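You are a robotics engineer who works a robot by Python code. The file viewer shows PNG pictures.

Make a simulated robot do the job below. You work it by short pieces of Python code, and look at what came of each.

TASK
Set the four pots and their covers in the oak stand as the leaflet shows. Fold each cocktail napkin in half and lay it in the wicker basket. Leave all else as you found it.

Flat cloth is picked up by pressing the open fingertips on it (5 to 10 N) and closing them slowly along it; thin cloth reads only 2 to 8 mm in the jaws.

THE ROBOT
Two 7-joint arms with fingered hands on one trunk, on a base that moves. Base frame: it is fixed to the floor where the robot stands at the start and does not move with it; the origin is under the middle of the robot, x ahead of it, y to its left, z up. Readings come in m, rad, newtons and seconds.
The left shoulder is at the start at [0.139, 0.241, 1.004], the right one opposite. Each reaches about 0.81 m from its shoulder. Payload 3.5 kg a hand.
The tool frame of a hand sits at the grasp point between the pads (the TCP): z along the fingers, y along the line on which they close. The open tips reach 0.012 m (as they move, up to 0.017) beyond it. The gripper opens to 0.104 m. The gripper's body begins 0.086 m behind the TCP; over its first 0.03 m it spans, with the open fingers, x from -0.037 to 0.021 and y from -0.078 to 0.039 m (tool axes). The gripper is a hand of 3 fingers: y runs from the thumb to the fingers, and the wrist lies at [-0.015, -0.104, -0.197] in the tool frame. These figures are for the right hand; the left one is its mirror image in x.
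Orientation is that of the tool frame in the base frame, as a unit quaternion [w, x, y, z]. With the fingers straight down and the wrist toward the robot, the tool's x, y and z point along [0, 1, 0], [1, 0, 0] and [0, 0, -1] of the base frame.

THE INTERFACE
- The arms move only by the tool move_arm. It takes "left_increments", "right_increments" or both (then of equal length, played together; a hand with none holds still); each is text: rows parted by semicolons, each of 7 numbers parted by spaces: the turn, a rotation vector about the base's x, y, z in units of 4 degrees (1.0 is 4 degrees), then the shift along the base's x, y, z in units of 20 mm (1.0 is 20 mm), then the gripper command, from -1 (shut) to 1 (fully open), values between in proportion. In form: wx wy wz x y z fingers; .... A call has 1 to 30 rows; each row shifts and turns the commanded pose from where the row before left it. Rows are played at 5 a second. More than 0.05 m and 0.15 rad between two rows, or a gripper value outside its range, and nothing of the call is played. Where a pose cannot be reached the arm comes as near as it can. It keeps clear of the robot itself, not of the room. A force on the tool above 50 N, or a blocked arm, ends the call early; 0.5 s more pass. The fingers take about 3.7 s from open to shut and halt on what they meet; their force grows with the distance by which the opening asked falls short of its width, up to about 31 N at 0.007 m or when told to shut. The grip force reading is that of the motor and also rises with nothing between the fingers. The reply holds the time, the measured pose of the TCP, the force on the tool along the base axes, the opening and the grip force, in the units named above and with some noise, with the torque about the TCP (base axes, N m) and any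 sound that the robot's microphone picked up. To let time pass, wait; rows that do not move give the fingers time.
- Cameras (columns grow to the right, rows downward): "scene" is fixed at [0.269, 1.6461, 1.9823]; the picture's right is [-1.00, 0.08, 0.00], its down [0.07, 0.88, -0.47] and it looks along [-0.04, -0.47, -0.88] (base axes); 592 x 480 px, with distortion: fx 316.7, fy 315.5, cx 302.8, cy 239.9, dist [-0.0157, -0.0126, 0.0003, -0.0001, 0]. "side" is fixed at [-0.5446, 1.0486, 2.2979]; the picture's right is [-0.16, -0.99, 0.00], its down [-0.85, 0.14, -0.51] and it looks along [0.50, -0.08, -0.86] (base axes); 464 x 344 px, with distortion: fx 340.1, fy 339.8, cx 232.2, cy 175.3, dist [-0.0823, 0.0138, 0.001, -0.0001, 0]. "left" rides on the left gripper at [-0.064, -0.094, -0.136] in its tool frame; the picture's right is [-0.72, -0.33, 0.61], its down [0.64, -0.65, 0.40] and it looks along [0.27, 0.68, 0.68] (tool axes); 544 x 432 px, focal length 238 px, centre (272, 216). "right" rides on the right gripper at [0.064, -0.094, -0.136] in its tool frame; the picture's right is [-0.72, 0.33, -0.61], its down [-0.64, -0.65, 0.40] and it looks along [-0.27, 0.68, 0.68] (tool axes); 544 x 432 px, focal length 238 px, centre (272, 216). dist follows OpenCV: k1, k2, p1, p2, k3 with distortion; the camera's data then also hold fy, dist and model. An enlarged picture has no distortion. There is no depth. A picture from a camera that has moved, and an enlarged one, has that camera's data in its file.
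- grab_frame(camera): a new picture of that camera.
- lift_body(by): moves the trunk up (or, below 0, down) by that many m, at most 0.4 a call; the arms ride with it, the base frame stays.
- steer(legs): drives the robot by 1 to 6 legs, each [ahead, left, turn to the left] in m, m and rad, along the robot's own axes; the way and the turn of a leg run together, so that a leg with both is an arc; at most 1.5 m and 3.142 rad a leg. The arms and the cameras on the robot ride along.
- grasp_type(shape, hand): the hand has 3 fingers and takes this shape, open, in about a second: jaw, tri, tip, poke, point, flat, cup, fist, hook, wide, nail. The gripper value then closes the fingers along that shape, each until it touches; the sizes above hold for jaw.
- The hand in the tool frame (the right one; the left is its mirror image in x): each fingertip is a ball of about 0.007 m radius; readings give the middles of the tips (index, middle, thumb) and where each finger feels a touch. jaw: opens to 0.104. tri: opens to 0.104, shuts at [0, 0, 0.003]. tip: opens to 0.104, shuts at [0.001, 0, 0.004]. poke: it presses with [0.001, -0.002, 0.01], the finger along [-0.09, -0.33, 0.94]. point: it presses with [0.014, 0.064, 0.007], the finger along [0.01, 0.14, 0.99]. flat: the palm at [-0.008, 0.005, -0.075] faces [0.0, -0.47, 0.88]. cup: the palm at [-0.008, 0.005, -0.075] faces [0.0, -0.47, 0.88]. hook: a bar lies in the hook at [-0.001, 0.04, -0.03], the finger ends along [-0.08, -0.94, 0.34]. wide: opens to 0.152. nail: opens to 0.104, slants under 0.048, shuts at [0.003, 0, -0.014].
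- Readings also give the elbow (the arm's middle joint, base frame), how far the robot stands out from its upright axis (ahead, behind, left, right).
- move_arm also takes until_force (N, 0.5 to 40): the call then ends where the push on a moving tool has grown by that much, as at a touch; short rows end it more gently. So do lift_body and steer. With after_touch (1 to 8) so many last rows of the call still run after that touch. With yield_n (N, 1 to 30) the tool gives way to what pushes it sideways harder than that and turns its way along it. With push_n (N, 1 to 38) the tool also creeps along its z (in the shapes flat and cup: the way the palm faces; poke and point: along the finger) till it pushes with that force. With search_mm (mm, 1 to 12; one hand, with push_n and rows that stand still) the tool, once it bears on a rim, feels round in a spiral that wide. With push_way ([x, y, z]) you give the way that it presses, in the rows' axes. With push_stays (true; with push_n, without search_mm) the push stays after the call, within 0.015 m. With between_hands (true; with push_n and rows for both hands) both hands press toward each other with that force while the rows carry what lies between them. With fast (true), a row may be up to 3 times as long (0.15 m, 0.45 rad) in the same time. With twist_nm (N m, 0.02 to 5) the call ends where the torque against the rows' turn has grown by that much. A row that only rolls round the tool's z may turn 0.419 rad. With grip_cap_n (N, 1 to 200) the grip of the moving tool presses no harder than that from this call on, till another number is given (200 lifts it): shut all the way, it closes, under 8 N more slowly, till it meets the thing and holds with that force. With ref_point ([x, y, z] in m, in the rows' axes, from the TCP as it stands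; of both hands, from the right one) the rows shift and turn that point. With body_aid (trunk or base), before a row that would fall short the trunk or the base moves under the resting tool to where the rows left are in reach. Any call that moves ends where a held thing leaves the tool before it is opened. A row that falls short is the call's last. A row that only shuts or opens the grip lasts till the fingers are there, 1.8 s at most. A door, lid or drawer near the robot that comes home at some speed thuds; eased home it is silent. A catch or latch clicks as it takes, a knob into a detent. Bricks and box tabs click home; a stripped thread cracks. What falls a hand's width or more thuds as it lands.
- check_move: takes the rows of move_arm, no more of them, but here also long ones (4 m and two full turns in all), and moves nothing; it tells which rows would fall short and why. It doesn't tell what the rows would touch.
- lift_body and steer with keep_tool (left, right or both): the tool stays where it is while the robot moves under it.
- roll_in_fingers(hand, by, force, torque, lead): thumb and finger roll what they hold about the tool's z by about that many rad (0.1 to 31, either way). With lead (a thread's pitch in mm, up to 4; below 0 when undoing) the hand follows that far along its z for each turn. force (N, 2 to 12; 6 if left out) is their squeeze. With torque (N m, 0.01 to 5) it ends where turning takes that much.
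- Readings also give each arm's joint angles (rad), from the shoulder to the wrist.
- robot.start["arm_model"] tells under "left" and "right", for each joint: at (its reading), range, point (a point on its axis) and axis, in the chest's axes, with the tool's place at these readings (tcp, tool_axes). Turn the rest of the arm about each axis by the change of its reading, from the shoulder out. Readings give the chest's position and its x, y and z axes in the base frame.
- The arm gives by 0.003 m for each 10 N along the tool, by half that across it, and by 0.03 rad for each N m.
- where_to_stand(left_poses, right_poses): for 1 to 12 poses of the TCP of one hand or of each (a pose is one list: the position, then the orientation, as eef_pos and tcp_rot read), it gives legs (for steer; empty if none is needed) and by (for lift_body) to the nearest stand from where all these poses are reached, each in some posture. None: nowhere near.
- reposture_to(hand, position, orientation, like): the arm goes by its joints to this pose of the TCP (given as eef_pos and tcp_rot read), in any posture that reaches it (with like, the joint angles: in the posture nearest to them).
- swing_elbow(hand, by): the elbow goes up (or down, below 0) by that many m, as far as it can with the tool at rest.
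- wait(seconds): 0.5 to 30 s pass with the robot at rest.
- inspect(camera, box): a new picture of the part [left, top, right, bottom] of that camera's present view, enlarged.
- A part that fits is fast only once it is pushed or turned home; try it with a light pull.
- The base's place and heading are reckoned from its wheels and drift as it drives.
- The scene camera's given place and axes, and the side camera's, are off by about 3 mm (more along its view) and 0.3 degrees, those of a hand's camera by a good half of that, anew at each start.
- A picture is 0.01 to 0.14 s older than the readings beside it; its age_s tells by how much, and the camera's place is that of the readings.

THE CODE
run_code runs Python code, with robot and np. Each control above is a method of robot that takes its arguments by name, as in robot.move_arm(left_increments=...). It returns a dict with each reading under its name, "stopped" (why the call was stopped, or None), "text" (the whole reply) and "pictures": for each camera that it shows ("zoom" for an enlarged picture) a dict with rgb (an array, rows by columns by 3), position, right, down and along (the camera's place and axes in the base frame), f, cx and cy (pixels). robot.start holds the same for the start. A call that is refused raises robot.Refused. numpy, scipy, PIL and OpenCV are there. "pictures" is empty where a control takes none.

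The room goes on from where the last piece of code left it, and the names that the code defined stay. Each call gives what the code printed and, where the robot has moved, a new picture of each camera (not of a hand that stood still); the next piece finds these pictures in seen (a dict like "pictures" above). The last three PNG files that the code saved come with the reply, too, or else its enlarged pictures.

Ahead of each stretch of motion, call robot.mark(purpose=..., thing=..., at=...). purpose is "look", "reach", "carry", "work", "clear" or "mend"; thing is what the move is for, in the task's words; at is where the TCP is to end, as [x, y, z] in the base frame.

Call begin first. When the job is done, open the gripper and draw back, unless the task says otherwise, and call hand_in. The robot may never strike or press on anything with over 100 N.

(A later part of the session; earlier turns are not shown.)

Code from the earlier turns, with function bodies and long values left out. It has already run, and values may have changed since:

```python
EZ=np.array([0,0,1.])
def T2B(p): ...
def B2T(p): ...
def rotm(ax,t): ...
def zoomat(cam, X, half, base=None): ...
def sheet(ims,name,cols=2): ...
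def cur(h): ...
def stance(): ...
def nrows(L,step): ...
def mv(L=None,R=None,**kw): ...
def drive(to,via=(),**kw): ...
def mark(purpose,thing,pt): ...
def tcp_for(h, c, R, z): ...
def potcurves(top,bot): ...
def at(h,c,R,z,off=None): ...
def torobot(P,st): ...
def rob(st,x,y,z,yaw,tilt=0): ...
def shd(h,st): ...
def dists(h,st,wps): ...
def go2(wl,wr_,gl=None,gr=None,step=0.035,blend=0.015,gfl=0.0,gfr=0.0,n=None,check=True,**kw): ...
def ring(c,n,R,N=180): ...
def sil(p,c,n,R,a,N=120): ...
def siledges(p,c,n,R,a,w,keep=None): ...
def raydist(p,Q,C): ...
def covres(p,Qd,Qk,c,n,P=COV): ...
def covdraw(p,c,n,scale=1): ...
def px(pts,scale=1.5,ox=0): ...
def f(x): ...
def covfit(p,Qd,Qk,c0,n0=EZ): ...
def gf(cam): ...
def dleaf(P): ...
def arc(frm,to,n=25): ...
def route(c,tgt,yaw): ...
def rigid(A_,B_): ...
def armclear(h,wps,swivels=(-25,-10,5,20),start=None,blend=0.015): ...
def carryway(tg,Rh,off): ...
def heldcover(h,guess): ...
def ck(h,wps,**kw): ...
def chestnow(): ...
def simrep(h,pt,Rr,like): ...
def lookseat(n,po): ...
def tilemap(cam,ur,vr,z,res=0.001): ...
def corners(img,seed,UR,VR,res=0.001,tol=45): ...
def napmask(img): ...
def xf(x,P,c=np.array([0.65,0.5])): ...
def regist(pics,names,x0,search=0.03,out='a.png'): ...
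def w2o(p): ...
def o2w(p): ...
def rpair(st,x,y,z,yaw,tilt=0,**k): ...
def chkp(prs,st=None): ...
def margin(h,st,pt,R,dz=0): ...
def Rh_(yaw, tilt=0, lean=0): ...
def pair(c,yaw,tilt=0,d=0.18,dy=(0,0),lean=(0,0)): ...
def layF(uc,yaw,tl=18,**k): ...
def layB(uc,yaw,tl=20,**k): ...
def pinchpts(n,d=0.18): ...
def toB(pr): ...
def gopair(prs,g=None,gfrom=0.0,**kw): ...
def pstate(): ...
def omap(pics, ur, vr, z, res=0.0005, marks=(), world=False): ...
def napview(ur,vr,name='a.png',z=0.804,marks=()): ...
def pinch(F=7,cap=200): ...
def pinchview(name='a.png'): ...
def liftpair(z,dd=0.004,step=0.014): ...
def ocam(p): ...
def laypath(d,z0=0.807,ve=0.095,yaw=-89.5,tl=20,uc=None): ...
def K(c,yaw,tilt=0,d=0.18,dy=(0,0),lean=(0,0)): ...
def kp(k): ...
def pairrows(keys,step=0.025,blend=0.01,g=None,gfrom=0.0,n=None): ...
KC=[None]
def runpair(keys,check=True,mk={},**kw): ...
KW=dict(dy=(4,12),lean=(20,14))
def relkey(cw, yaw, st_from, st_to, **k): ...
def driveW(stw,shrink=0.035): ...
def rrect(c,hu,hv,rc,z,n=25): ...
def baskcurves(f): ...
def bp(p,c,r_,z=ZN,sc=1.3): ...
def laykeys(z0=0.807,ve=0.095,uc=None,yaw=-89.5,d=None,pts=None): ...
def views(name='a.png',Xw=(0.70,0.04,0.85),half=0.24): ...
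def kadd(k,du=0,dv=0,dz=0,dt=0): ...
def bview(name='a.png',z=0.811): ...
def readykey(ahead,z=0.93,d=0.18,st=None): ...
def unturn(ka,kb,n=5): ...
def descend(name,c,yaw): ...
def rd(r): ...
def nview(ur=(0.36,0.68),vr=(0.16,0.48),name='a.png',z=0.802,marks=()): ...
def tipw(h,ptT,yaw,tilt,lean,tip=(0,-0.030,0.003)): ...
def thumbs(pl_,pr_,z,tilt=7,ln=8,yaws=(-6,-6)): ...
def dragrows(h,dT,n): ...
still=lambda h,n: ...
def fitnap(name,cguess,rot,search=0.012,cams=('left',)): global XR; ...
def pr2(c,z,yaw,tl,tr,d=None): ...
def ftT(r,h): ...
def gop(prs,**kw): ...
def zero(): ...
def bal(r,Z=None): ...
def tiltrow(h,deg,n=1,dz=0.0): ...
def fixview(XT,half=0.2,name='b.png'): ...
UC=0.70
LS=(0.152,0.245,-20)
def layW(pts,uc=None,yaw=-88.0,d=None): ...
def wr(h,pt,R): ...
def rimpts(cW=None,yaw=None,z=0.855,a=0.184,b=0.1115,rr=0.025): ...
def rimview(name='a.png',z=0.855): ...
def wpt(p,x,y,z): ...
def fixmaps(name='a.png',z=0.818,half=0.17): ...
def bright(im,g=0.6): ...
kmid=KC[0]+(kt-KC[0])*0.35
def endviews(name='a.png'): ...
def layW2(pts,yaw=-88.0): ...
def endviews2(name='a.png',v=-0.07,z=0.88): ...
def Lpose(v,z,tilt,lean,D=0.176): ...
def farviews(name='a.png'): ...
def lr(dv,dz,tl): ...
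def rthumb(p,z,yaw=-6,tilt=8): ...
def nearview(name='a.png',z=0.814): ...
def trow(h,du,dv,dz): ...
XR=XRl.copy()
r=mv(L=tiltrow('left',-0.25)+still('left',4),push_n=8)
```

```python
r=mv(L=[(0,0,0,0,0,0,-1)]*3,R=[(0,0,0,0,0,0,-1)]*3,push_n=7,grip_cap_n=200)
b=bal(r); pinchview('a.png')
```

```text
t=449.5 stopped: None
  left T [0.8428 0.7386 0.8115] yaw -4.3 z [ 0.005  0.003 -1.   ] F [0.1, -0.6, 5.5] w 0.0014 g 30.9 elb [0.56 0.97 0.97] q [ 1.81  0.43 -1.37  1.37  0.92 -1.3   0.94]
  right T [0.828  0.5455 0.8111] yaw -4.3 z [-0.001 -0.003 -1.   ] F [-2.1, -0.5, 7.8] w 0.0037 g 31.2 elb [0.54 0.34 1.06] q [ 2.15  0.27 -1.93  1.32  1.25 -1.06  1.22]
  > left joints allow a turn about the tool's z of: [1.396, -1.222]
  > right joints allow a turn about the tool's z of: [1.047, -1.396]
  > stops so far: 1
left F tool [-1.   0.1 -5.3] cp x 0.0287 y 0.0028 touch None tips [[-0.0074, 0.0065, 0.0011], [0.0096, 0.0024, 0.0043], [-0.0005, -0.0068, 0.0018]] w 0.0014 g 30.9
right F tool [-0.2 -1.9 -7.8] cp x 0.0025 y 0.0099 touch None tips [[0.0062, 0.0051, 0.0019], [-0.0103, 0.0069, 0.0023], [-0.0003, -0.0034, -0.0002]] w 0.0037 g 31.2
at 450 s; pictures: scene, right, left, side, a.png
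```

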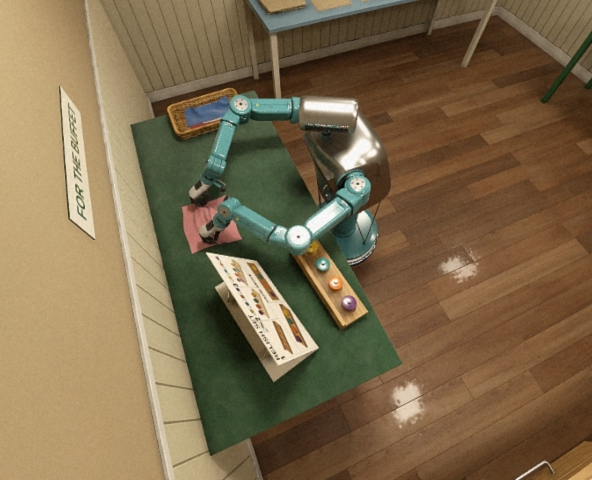

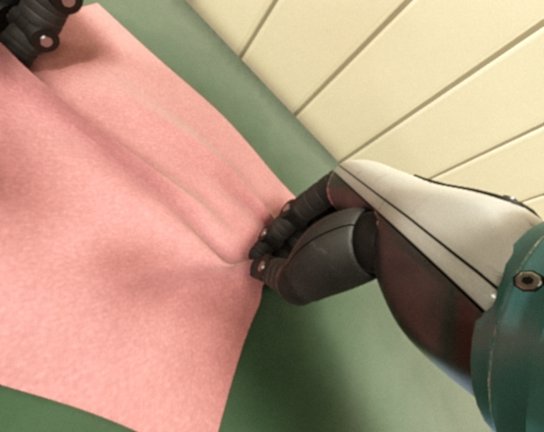

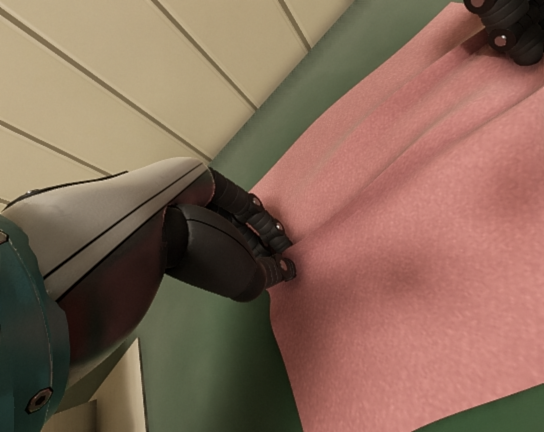

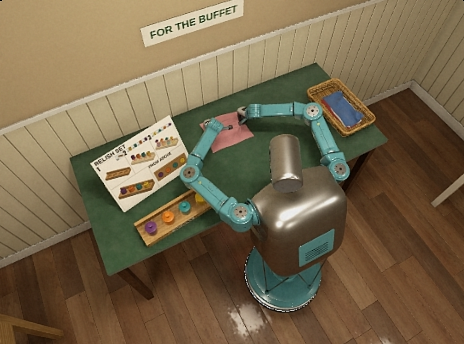

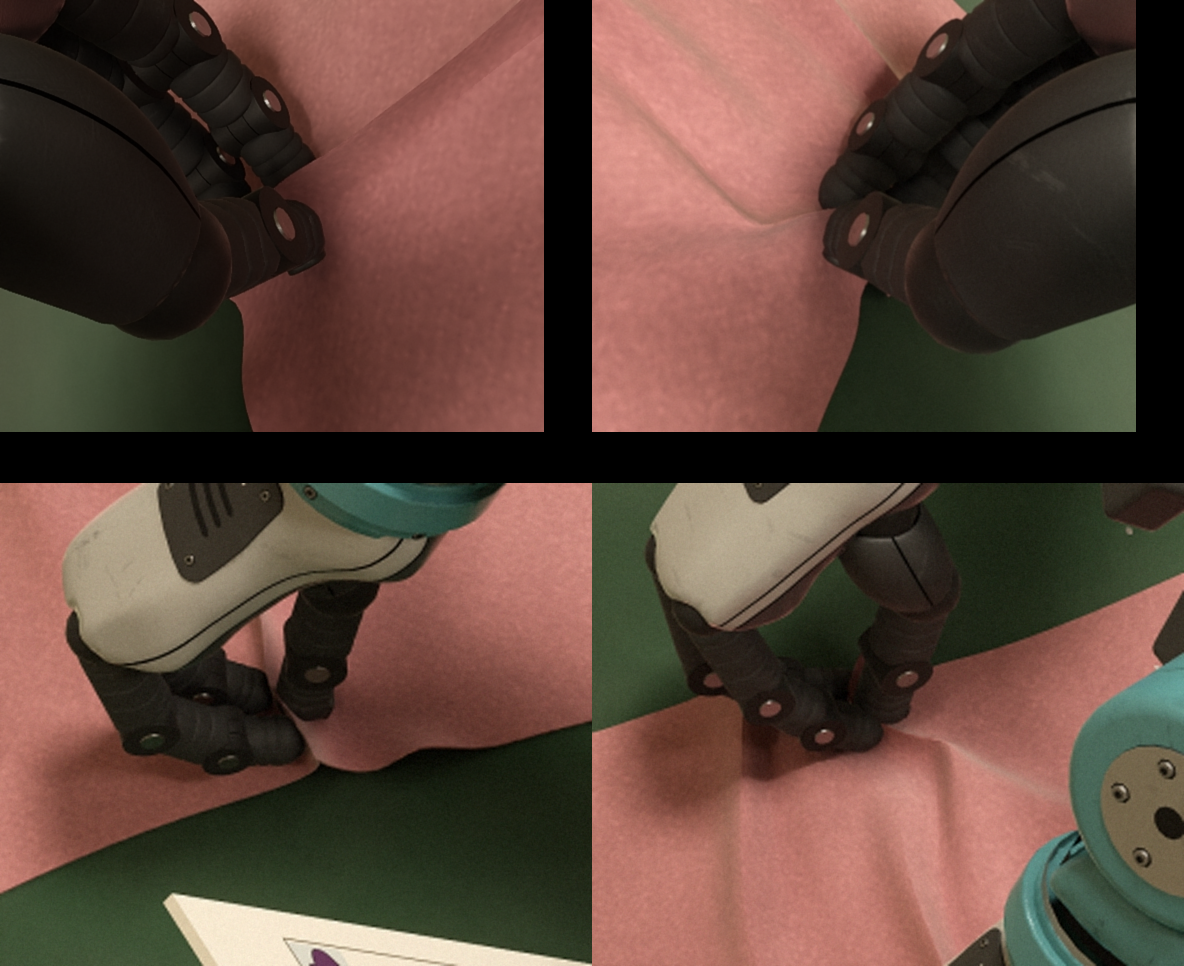

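```python
mark('carry','pink cocktail napkin',[0.836,0.642,0.96])
r=liftpair(0.845,dd=0.001,step=0.01)
b=bal(r); pinchview('a.png')
```

```text
t=451.1 stopped: None
  left T [0.8439 0.7387 0.8409] yaw -4.3 z [ 0.002  0.004 -1.   ] F [-0.2, -0.5, 0.0] w 0.0 g 30.8 elb [0.56 0.97 0.99] q [ 1.85  0.42 -1.34  1.36  0.96 -1.36  0.91]
  right T [0.8285 0.5456 0.8409] yaw -4.3 z [-0.005 -0.003 -1.   ] F [-0.3, 0.0, -0.7] w 0.0034 g 30.9 elb [0.53 0.34 1.07] q [ 2.19  0.28 -1.89  1.3   1.3  -1.11  1.17]
  > left joints allow a turn about the tool's z of: [1.396, -1.222]
  > right joints allow a turn about the tool's z of: [1.047, -1.396]
  > stops so far: 1
left F tool [-0.9 -0.2  0.2] cp x nan y nan touch None tips [[-0.0056, 0.006, 0.0015], [0.0098, 0.0031, 0.0037], [0.0, -0.0066, 0.0018]] w 0.0 g 30.8
right F tool [-0.2 -0.   0.7] cp x -0.0959 y -0.0398 touch None tips [[0.0062, 0.0051, 0.0019], [-0.01, 0.007, 0.0032], [-0.0003, -0.0034, -0.0002]] w 0.0034 g 30.9
at 451 s; pictures: scene, right, left, side, a.png
```

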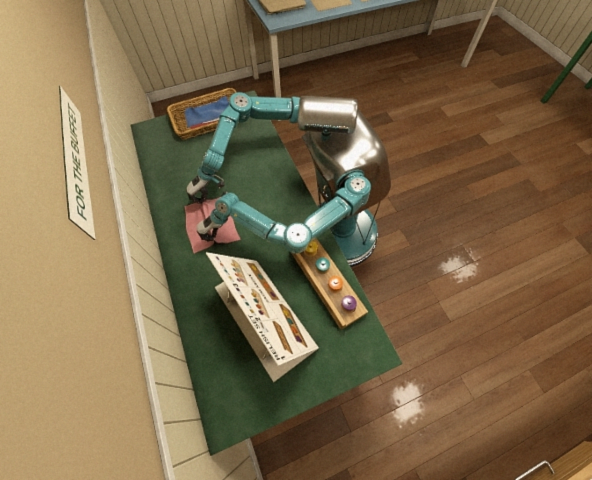

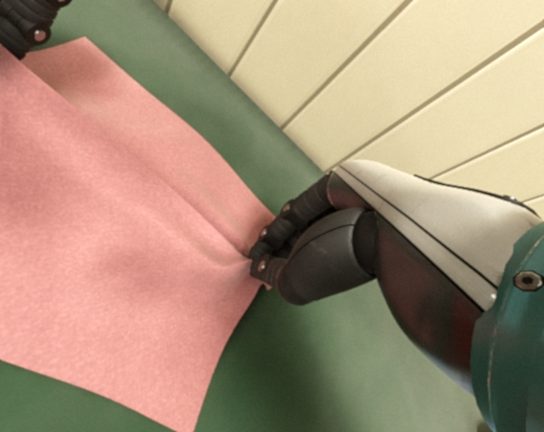

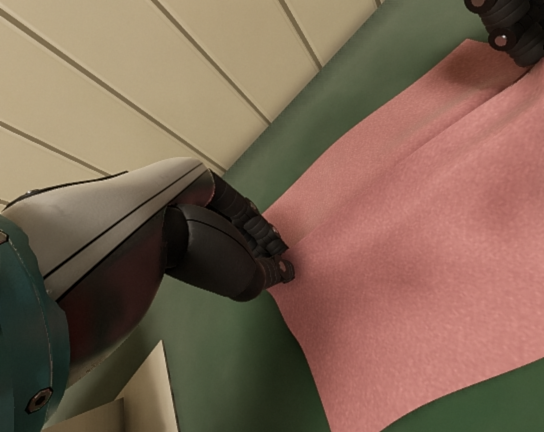

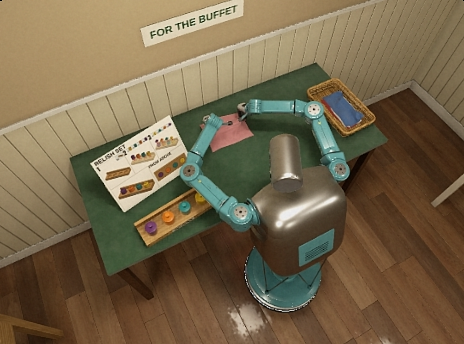

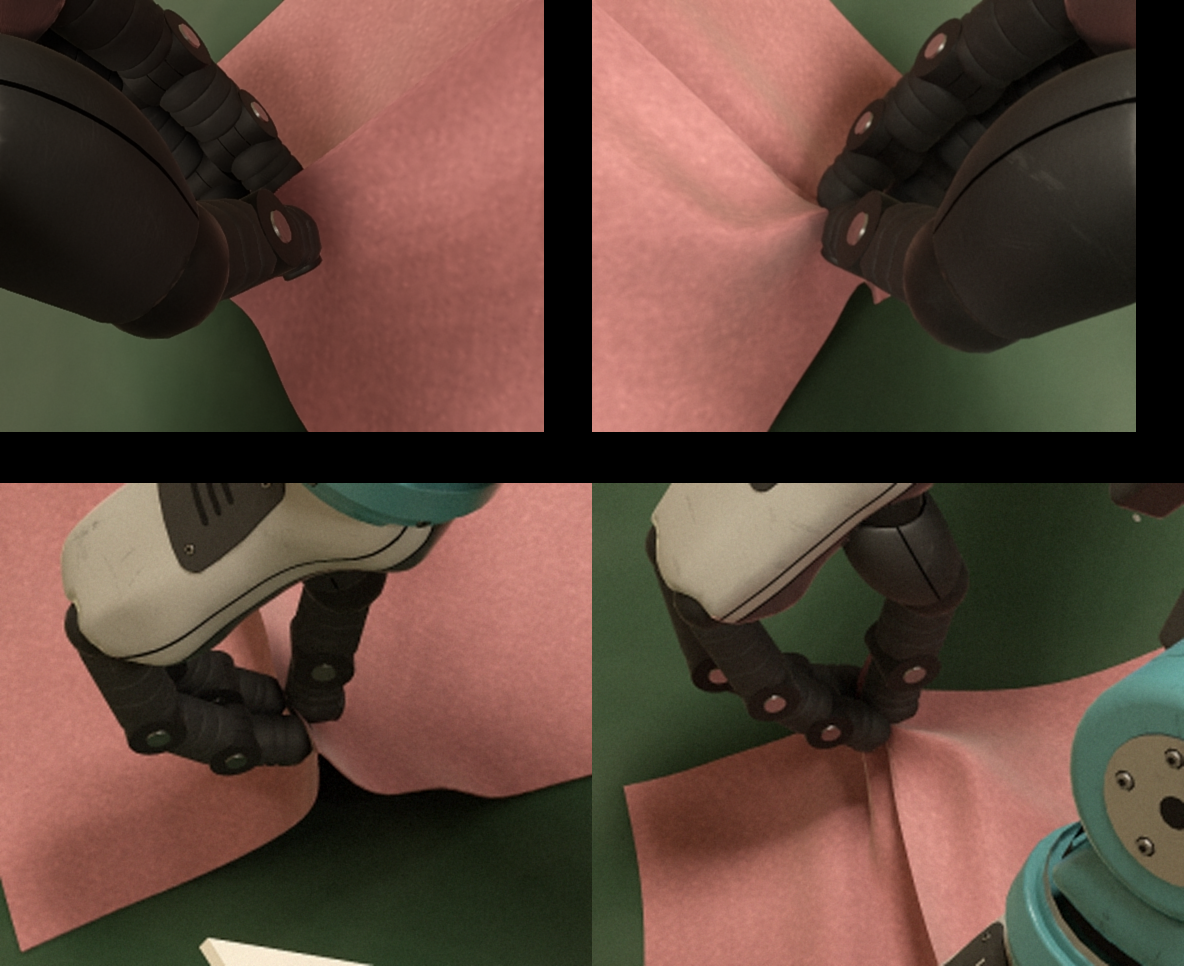

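```python
r=liftpair(0.96,dd=0.001)
cc,yy,d0=pstate(); KC[0]=K(cc,yy,0,d=d0); print(cc,yy,d0)
cw=T2B(o2w(cc-[0,0,0.06]))
sheet([zoomat('scene',cw,0.16)['rgb'],zoomat('side',cw,0.16)['rgb']],'a.png',2)
```

```text
t=454.0 stopped: None
  left T [0.8433 0.7382 0.9593] yaw -4.3 z [ 0.001  0.003 -1.   ] F [-0.3, -0.8, -0.1] w 0.0 g 30.4 elb [0.56 0.95 1.05] q [ 2.06  0.34 -1.25  1.2   1.1  -1.51  0.78]
  right T [0.8279 0.5465 0.9592] yaw -4.3 z [-0.005 -0.003 -1.   ] F [-0.7, 0.2, -0.9] w 0.0034 g 31.1 elb [0.52 0.35 1.12] q [ 2.35  0.24 -1.76  1.15  1.47 -1.28  0.96]
  > left joints allow a turn about the tool's z of: [1.222, -1.047]
  > right joints allow a turn about the tool's z of: [0.873, -1.222]
  > stops so far: 1
[0.8356 0.6423 0.9593] -4.597619462547808 0.1923800925251883
at 454 s; pictures: scene, right, left, side, a.png
```

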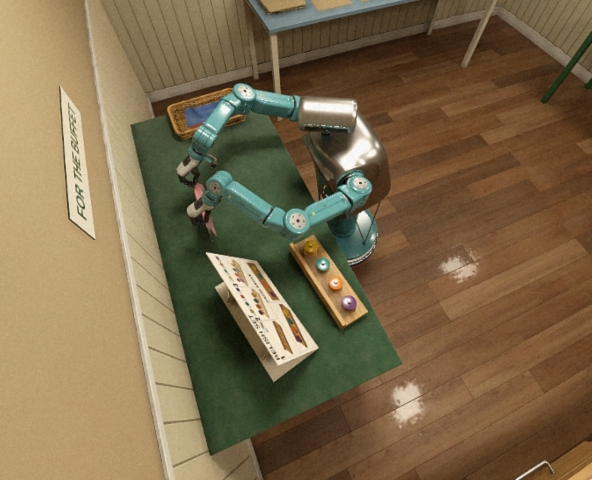

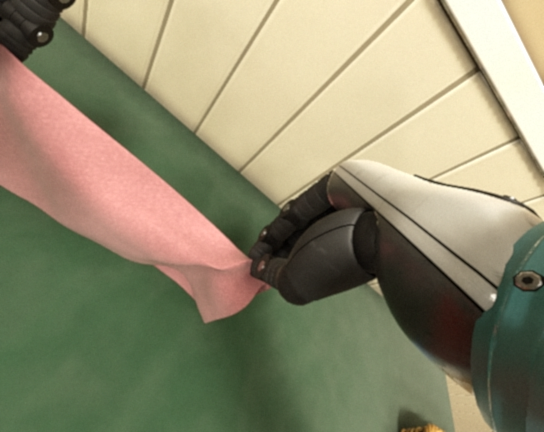

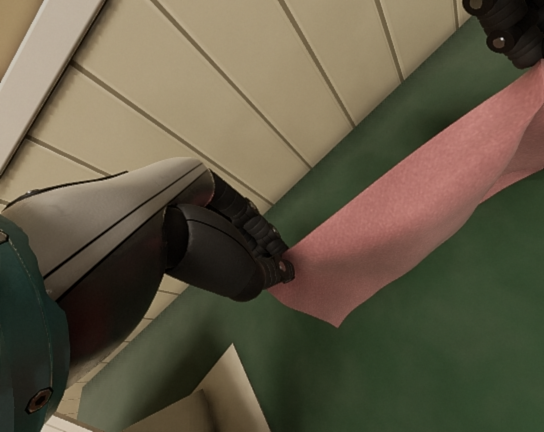

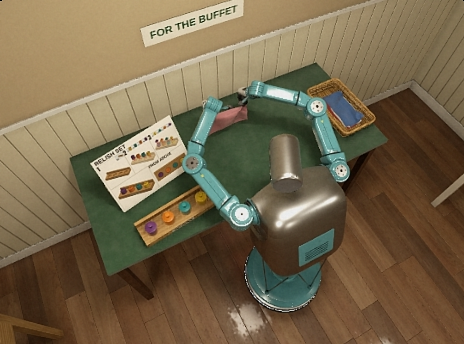

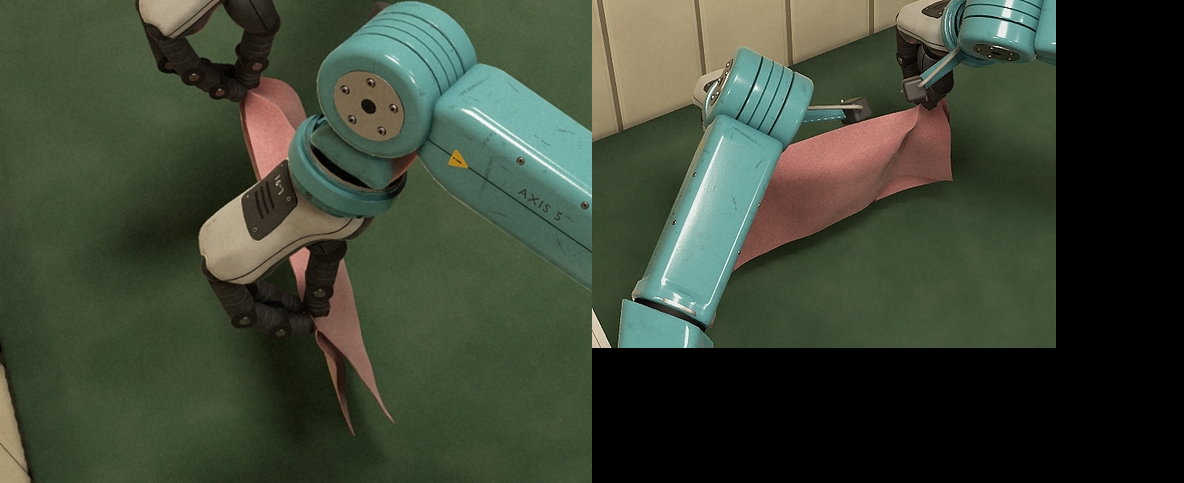

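```python
pl,pr=cur('left')[0],cur('right')[0]
a=zoomat('side',T2B(o2w(B2T(pr)))-[0,0,0.06],0.09)['rgb']
b_=zoomat('right',pr-[0,0,0.06],0.1,gf('right'))['rgb']
c_=zoomat('scene',T2B(o2w(B2T(pr)))-[0,0,0.03],0.08)['rgb']
d_=zoomat('scene',T2B(o2w(B2T(pl)))-[0,0,0.07],0.08)['rgb']
sheet([a,b_,c_,d_],'a.png',2)
print(kmid, LS, UC)
```

```text
[  0.773    0.3438   0.995  -24.2457   0.       0.1743   1.4      4.2
   7.       4.9   ] (0.152, 0.245, -20) 0.7
at 455 s; pictures: a.png
```

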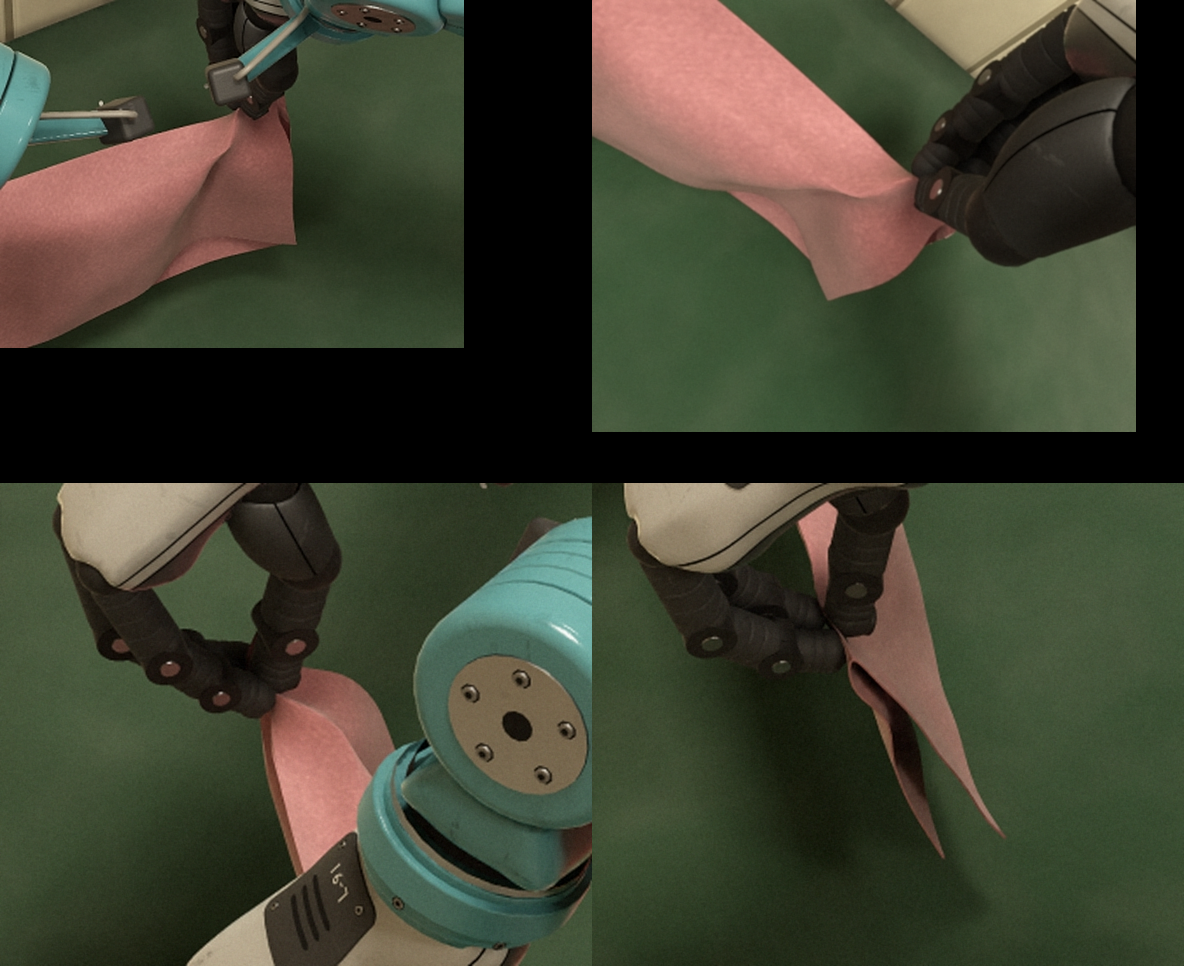

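```python
def prsW(pts,yaw=-88.0): return [kp(K([u,v,z],yaw,t,d=d0,**KW)) for u,v,z,t in pts]
path=[(0.70,0.115,1.0,0),(0.70,0.098,0.95,0),(0.70,0.07,0.925,-5),(0.70,0.025,0.888,-12),(0.70,-0.02,0.852,-15),(0.70,-0.028,0.856,-8),(0.70,-0.028,0.92,-8)]
for st in [(0.152,0.245,-20),(0.152,0.23,-20),(0.152,0.215,-20),(0.155,0.235,-20)]:
    P=prsW(path)
    print(st,[[round(margin(h,st,*p[i]),2) for i,h in enumerate(('left','right'))] for p in P])
    print('   ',chkp(P,st))
kt=relkey([UC,0.115,1.0],-88,stance(),LS,d=d0,**KW)
km=KC[0]+(kt-KC[0])*0.35; km[2]=0.995
print(kt,km)
for k in (KC[0],km,(km+kt)/2,kt):
    (pl,Rl),(pr,Rr)=kp(k); print(o2w(pl).round(3),o2w(wr('left',pl,Rl)).round(3),o2w(pr).round(3),o2w(wr('right',pr,Rr)).round(3))
```

```text
(0.152, 0.245, -20) [[np.float64(0.7), np.float64(0.24)], [np.float64(0.76), np.float64(0.28)], [np.float64(0.65), np.float64(0.4)], [np.float64(0.42), np.float64(0.59)], [np.float64(0.21), np.float64(0.6)], [np.float64(0.3), np.float64(0.58)], [np.float64(0.23), np.float64(0.65)]]
    every row is in reach
(0.152, 0.23, -20) [[np.float64(0.74), np.float64(0.2)], [np.float64(0.81), np.float64(0.24)], [np.float64(0.7), np.float64(0.37)], [np.float64(0.48), np.float64(0.55)], [np.float64(0.28), np.float64(0.61)], [np.float64(0.36), np.float64(0.6)], [np.float64(0.29), np.float64(0.62)]]
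    every row is in reach
(0.152, 0.215, -20) [[np.float64(0.78), np.float64(0.16)], [np.float64(0.85), np.float64(0.2)], [np.float64(0.75), np.float64(0.33)], [np.float64(0.54), np.float64(0.52)], [np.float64(0.34), np.float64(0.62)], [np.float64(0.42), np.float64(0.59)], [np.float64(0.36), np.float64(0.6)]]
    every row is in reach
(0.155, 0.235, -20) [[np.float64(0.74), np.float64(0.22)], [np.float64(0.81), np.float64(0.25)], [np.float64(0.7), np.float64(0.37)], [np.float64(0.48), np.float64(0.57)], [np.float64(0.27), np.float64(0.59)], [np.float64(0.35), np.float64(0.57)], [np.float64(0.29), np.float64(0.63)]]
    every row is in reach
[  0.681    0.693    1.     -70.879    0.       0.1924   4.      12.
  20.      14.    ] [  0.7815   0.6601   0.995  -27.7961   0.       0.1924   1.4      4.2
   7.       4.9   ]
[0.882 0.751 0.959] [0.779 0.771 1.156] [0.874 0.559 0.959] [0.77  0.548 1.156]
[0.865 0.757 0.995] [0.767 0.792 1.192] [0.782 0.584 0.995] [0.674 0.592 1.19 ]
[0.843 0.751 0.998] [0.747 0.801 1.193] [0.702 0.62  0.998] [0.592 0.649 1.189]
[0.812 0.735 1.   ] [0.719 0.806 1.19 ] [0.632 0.665 1.   ] [0.523 0.718 1.188]
at 455 s; pictures: scene, side
```

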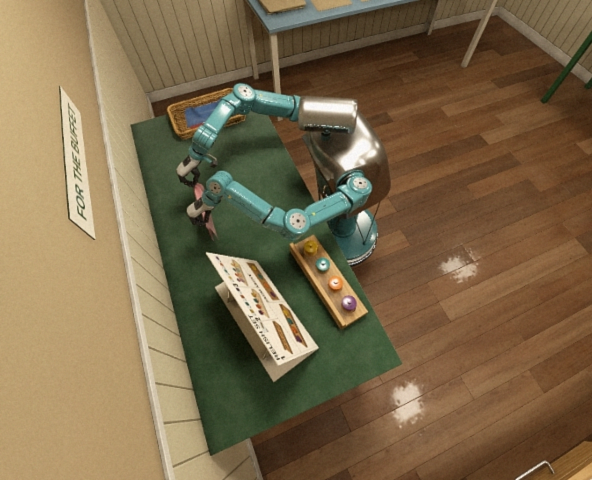

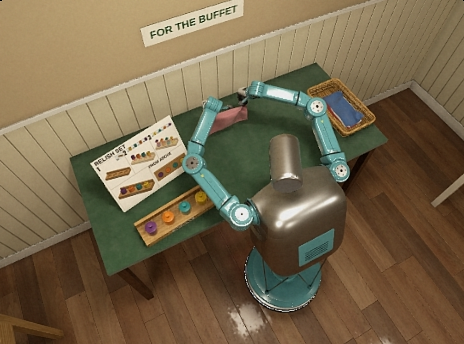

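```python
LS=(0.150,0.235,-20)
kt=relkey([UC,0.115,1.0],-88,stance(),LS,d=d0,**KW)
km=KC[0]+(kt-KC[0])*0.35; km[2]=0.995
mark('carry','pink cocktail napkin',w2o([UC,0.115,1.0]))
r=runpair([km,kt],step=0.02)
cw=T2B(o2w(pstate()[0]-[0,0,0.06]))
sheet([zoomat('scene',cw,0.16)['rgb'],zoomat('side',cw,0.16)['rgb']],'a.png',2)
```

```text
t=459.5 stopped: None
  left T [0.7707 0.7338 0.9993] yaw -66.8 z [ 0.316  0.134 -0.939] F [1.2, 0.4, -0.8] w 0.0 g 31.4 elb [0.55 1.01 1.04] q [ 2.04  0.54 -1.1   1.53  1.43 -1.42 -0.24]
  right T [0.5895 0.6709 0.9993] yaw -58.9 z [ 0.209  0.12  -0.971] F [-0.1, 0.0, -1.0] w 0.0031 g 31.2 elb [0.46 0.45 1.21] q [ 2.69 -0.08 -1.63  1.63  1.82 -1.89  2.64]
  > left joints allow a turn about the tool's z of: [1.222, -0.873]
  > right joints allow a turn about the tool's z of: [1.047, -5.236]
  > stops so far: 1
at 460 s; pictures: scene, right, left, side, a.png
```

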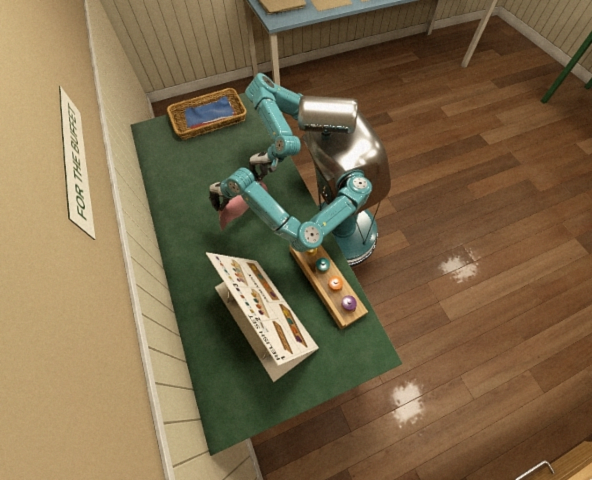

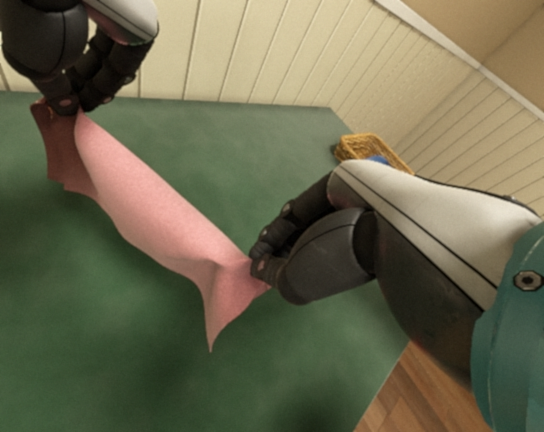

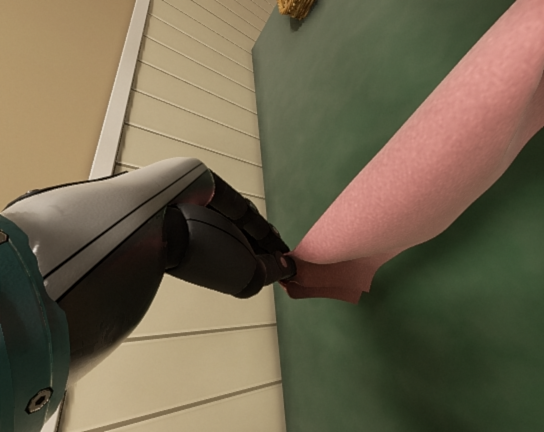

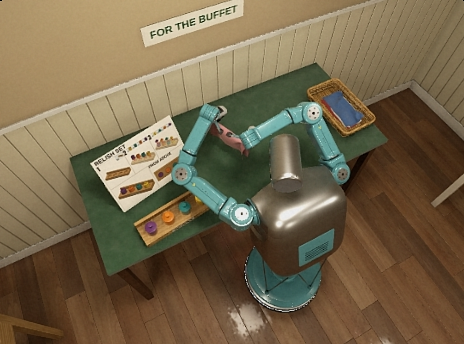

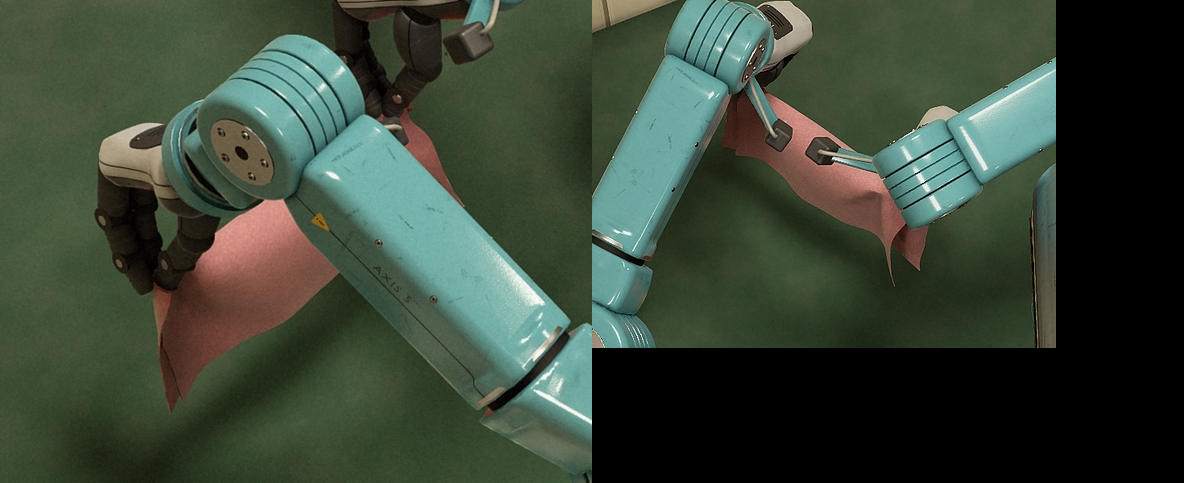

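```python
def w2st(stw):
    t=w2o([stw[0],stw[1],0]);return np.array([t[0],t[1],stw[2]+np.degrees(XR[2])])
s=stance(); to=w2st(LS); to=s+(to-s)*(1-0.035); via=w2st((0.150,0.45,-8))
r=drive(tuple(to),via=[tuple(via)]); s1=stance()
loc=rotm(EZ,-np.radians(s[2]))@(KC[0][:3]-[s[0],s[1],0]);KC[0]=np.r_[rob(s1,*loc,0)[0],KC[0][3]+s1[2]-s[2],KC[0][4:]]
print('world stance by old registration',o2w(np.r_[s1[:2],0]),s1[2]-np.degrees(XR[2]), o2w(KC[0][:3]),KC[0][3]-np.degrees(XR[2]))
rimview('a.png')
```

```text
t=463.3 stopped: None
  left T [0.7345 0.1211 0.9996] yaw -86.2 z [ 0.342  0.02  -0.939] F [2.0, 0.0, -0.3] w 0.0 g 31.0 elb [0.61 0.45 1.04] q [ 2.04  0.54 -1.1   1.53  1.43 -1.42 -0.24]
  right T [0.542  0.1227 0.9993] yaw -78.2 z [ 0.24   0.049 -0.97 ] F [-0.7, 0.0, -1.1] w 0.0 g 31.6 elb [ 0.35 -0.04  1.21] q [ 2.69 -0.08 -1.63  1.64  1.82 -1.88  2.65]
  > stops so far: 1
stance [  0.0928   0.2642 -22.3145] [0.0027, 0.28, -0.062] [0.1248, 0.2729, 1.0061] [0.68, 0.24, 0.45, 0.3]
world stance by old registration [0.1503 0.2492 0.    ] -20.153744947071466 [0.6999 0.1277 1.    ] -88.15374494707146
at 464 s; pictures: scene, right, left, side, a.png
```

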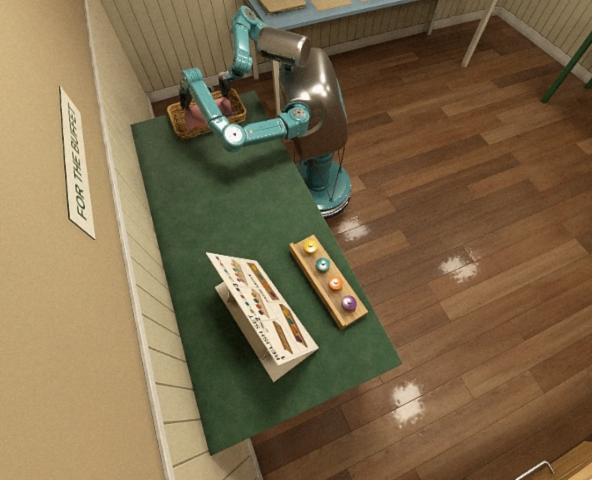

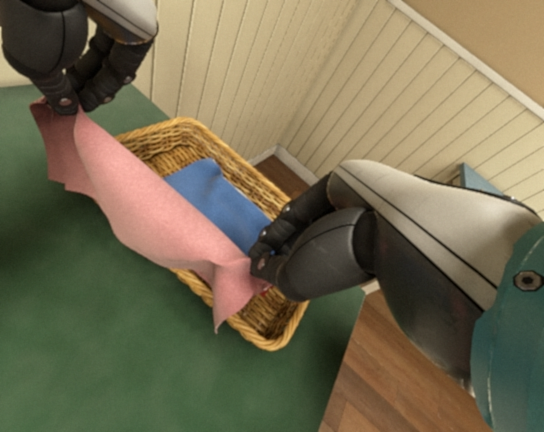

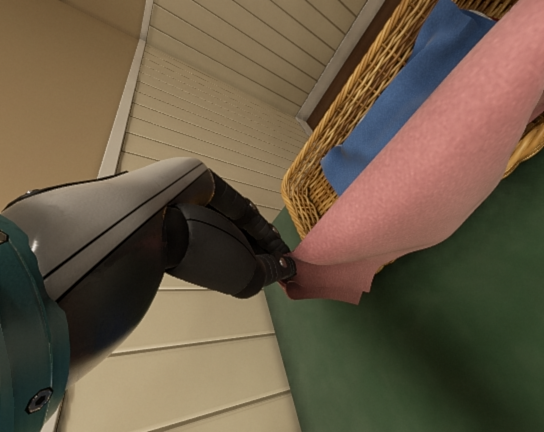

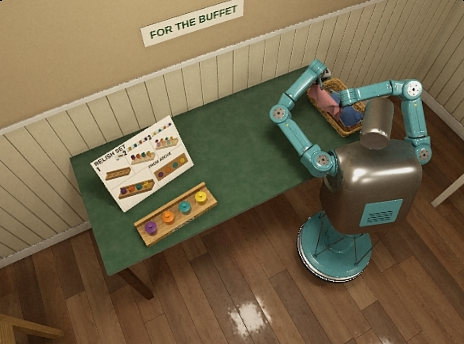

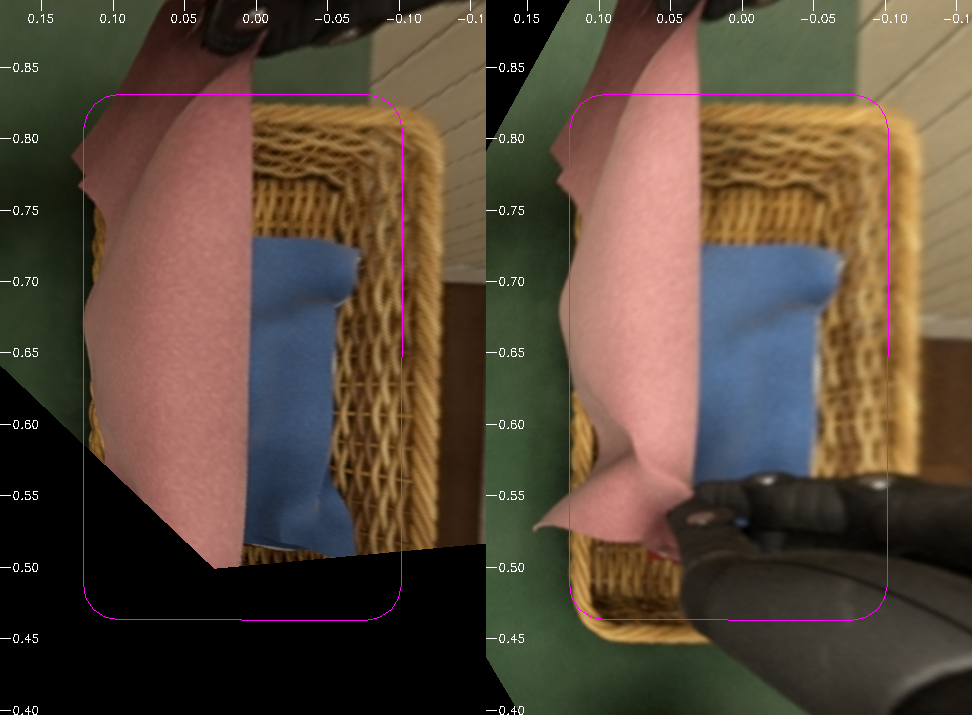

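```python
XR[0]+=-0.011; XR[1]+=-0.013
rimview('a.png')
print(o2w(np.r_[stance()[:2],0]), o2w(KC[0][:3]))
bview('b.png',0.82)
```

```text
[0.1608 0.2626 0.    ] [0.7104 0.1411 1.    ]
at 466 s; pictures: a.png, b.png
```

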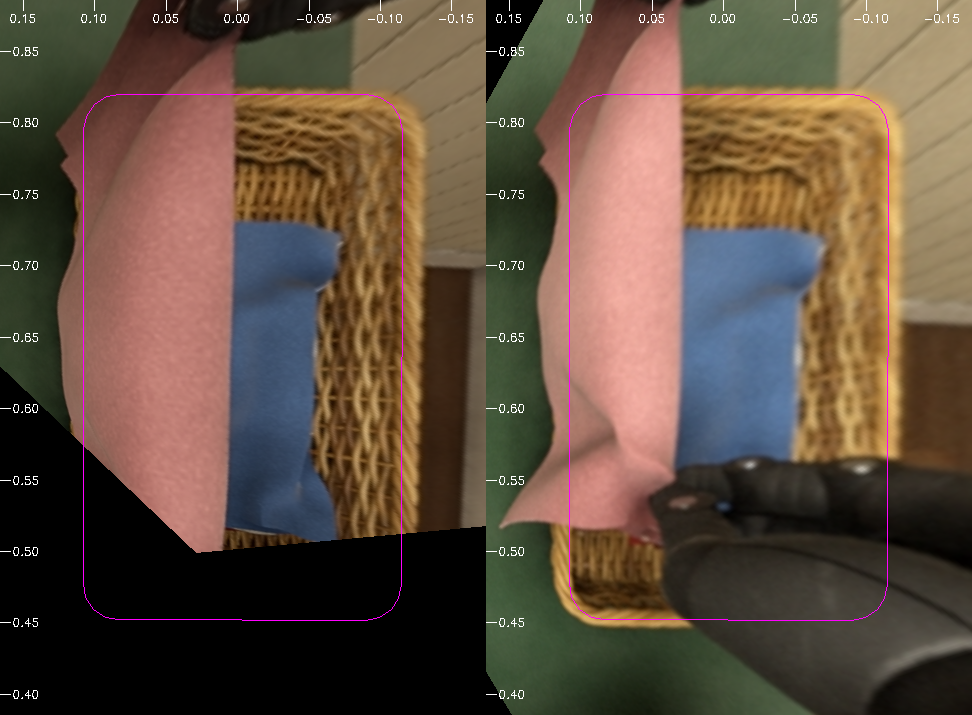

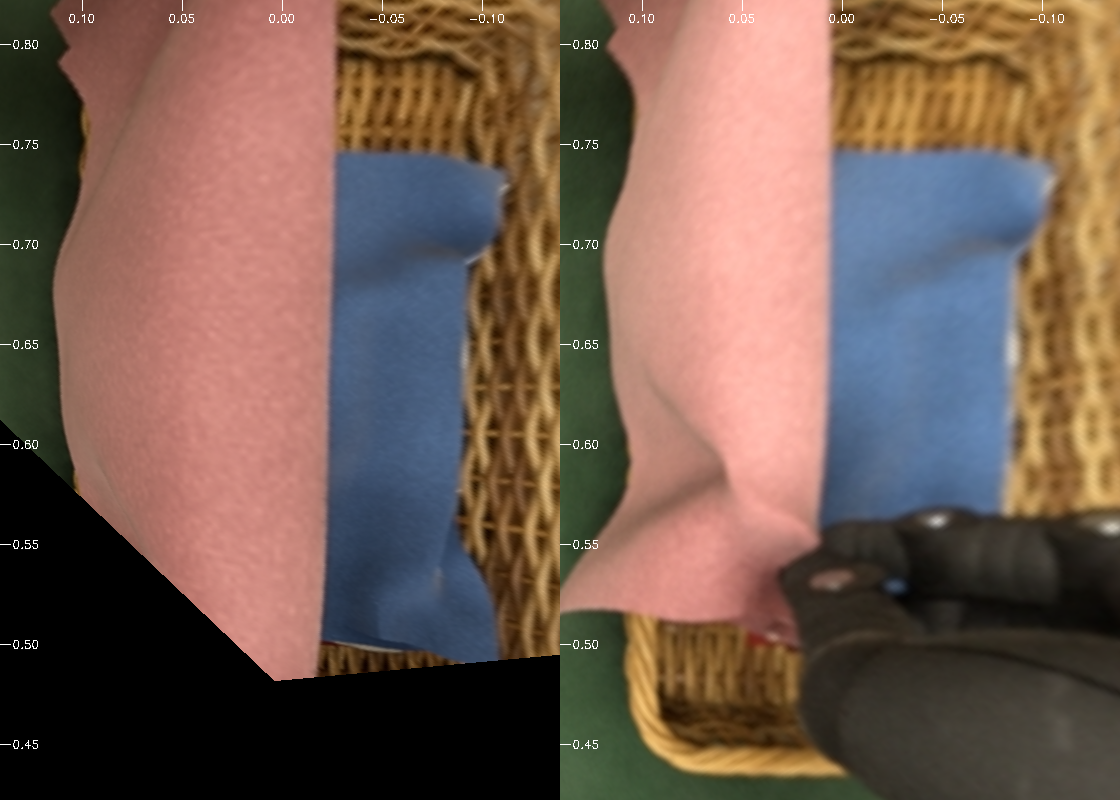

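```python
keys=layW([(0.10,0.955,0),(0.075,0.927,-5),(0.025,0.888,-12),(-0.018,0.852,-15),(-0.024,0.856,-8),(-0.024,0.92,-8)])
print(chkp([kp(k) for k in keys]))
mark('carry','pink cocktail napkin',keys[3][:3])
r=runpair(keys[:2],step=0.012)
bview('b.png',0.82)
cw=T2B([0.70,0.07,0.86])
sheet([zoomat('scene',cw,0.2)['rgb'],zoomat('side',cw,0.2)['rgb']],'a.png',2)
```

```text
every row is in reach
t=468.7 stopped: None
  left T [0.7206 0.056  0.927 ] yaw -84.5 z [ 0.331  0.112 -0.937] F [1.8, 0.1, -0.4] w 0.0 g 31.3 elb [0.61 0.4  1.02] q [ 1.96  0.35 -1.21  1.46  1.27 -1.37 -0.12]
  right T [0.5283 0.0567 0.9271] yaw -77.0 z [ 0.22   0.127 -0.967] F [0.3, -0.2, -0.6] w 0.0 g 31.3 elb [ 0.35 -0.13  1.18] q [ 2.55  0.17 -1.72  1.98  1.7  -1.74  2.75]
  > left joints allow a turn about the tool's z of: [1.047, -0.873]
  > right joints allow a turn about the tool's z of: [1.222, -5.411]
  > stops so far: 1
at 469 s; pictures: scene, right, left, side, b.png, a.png
```

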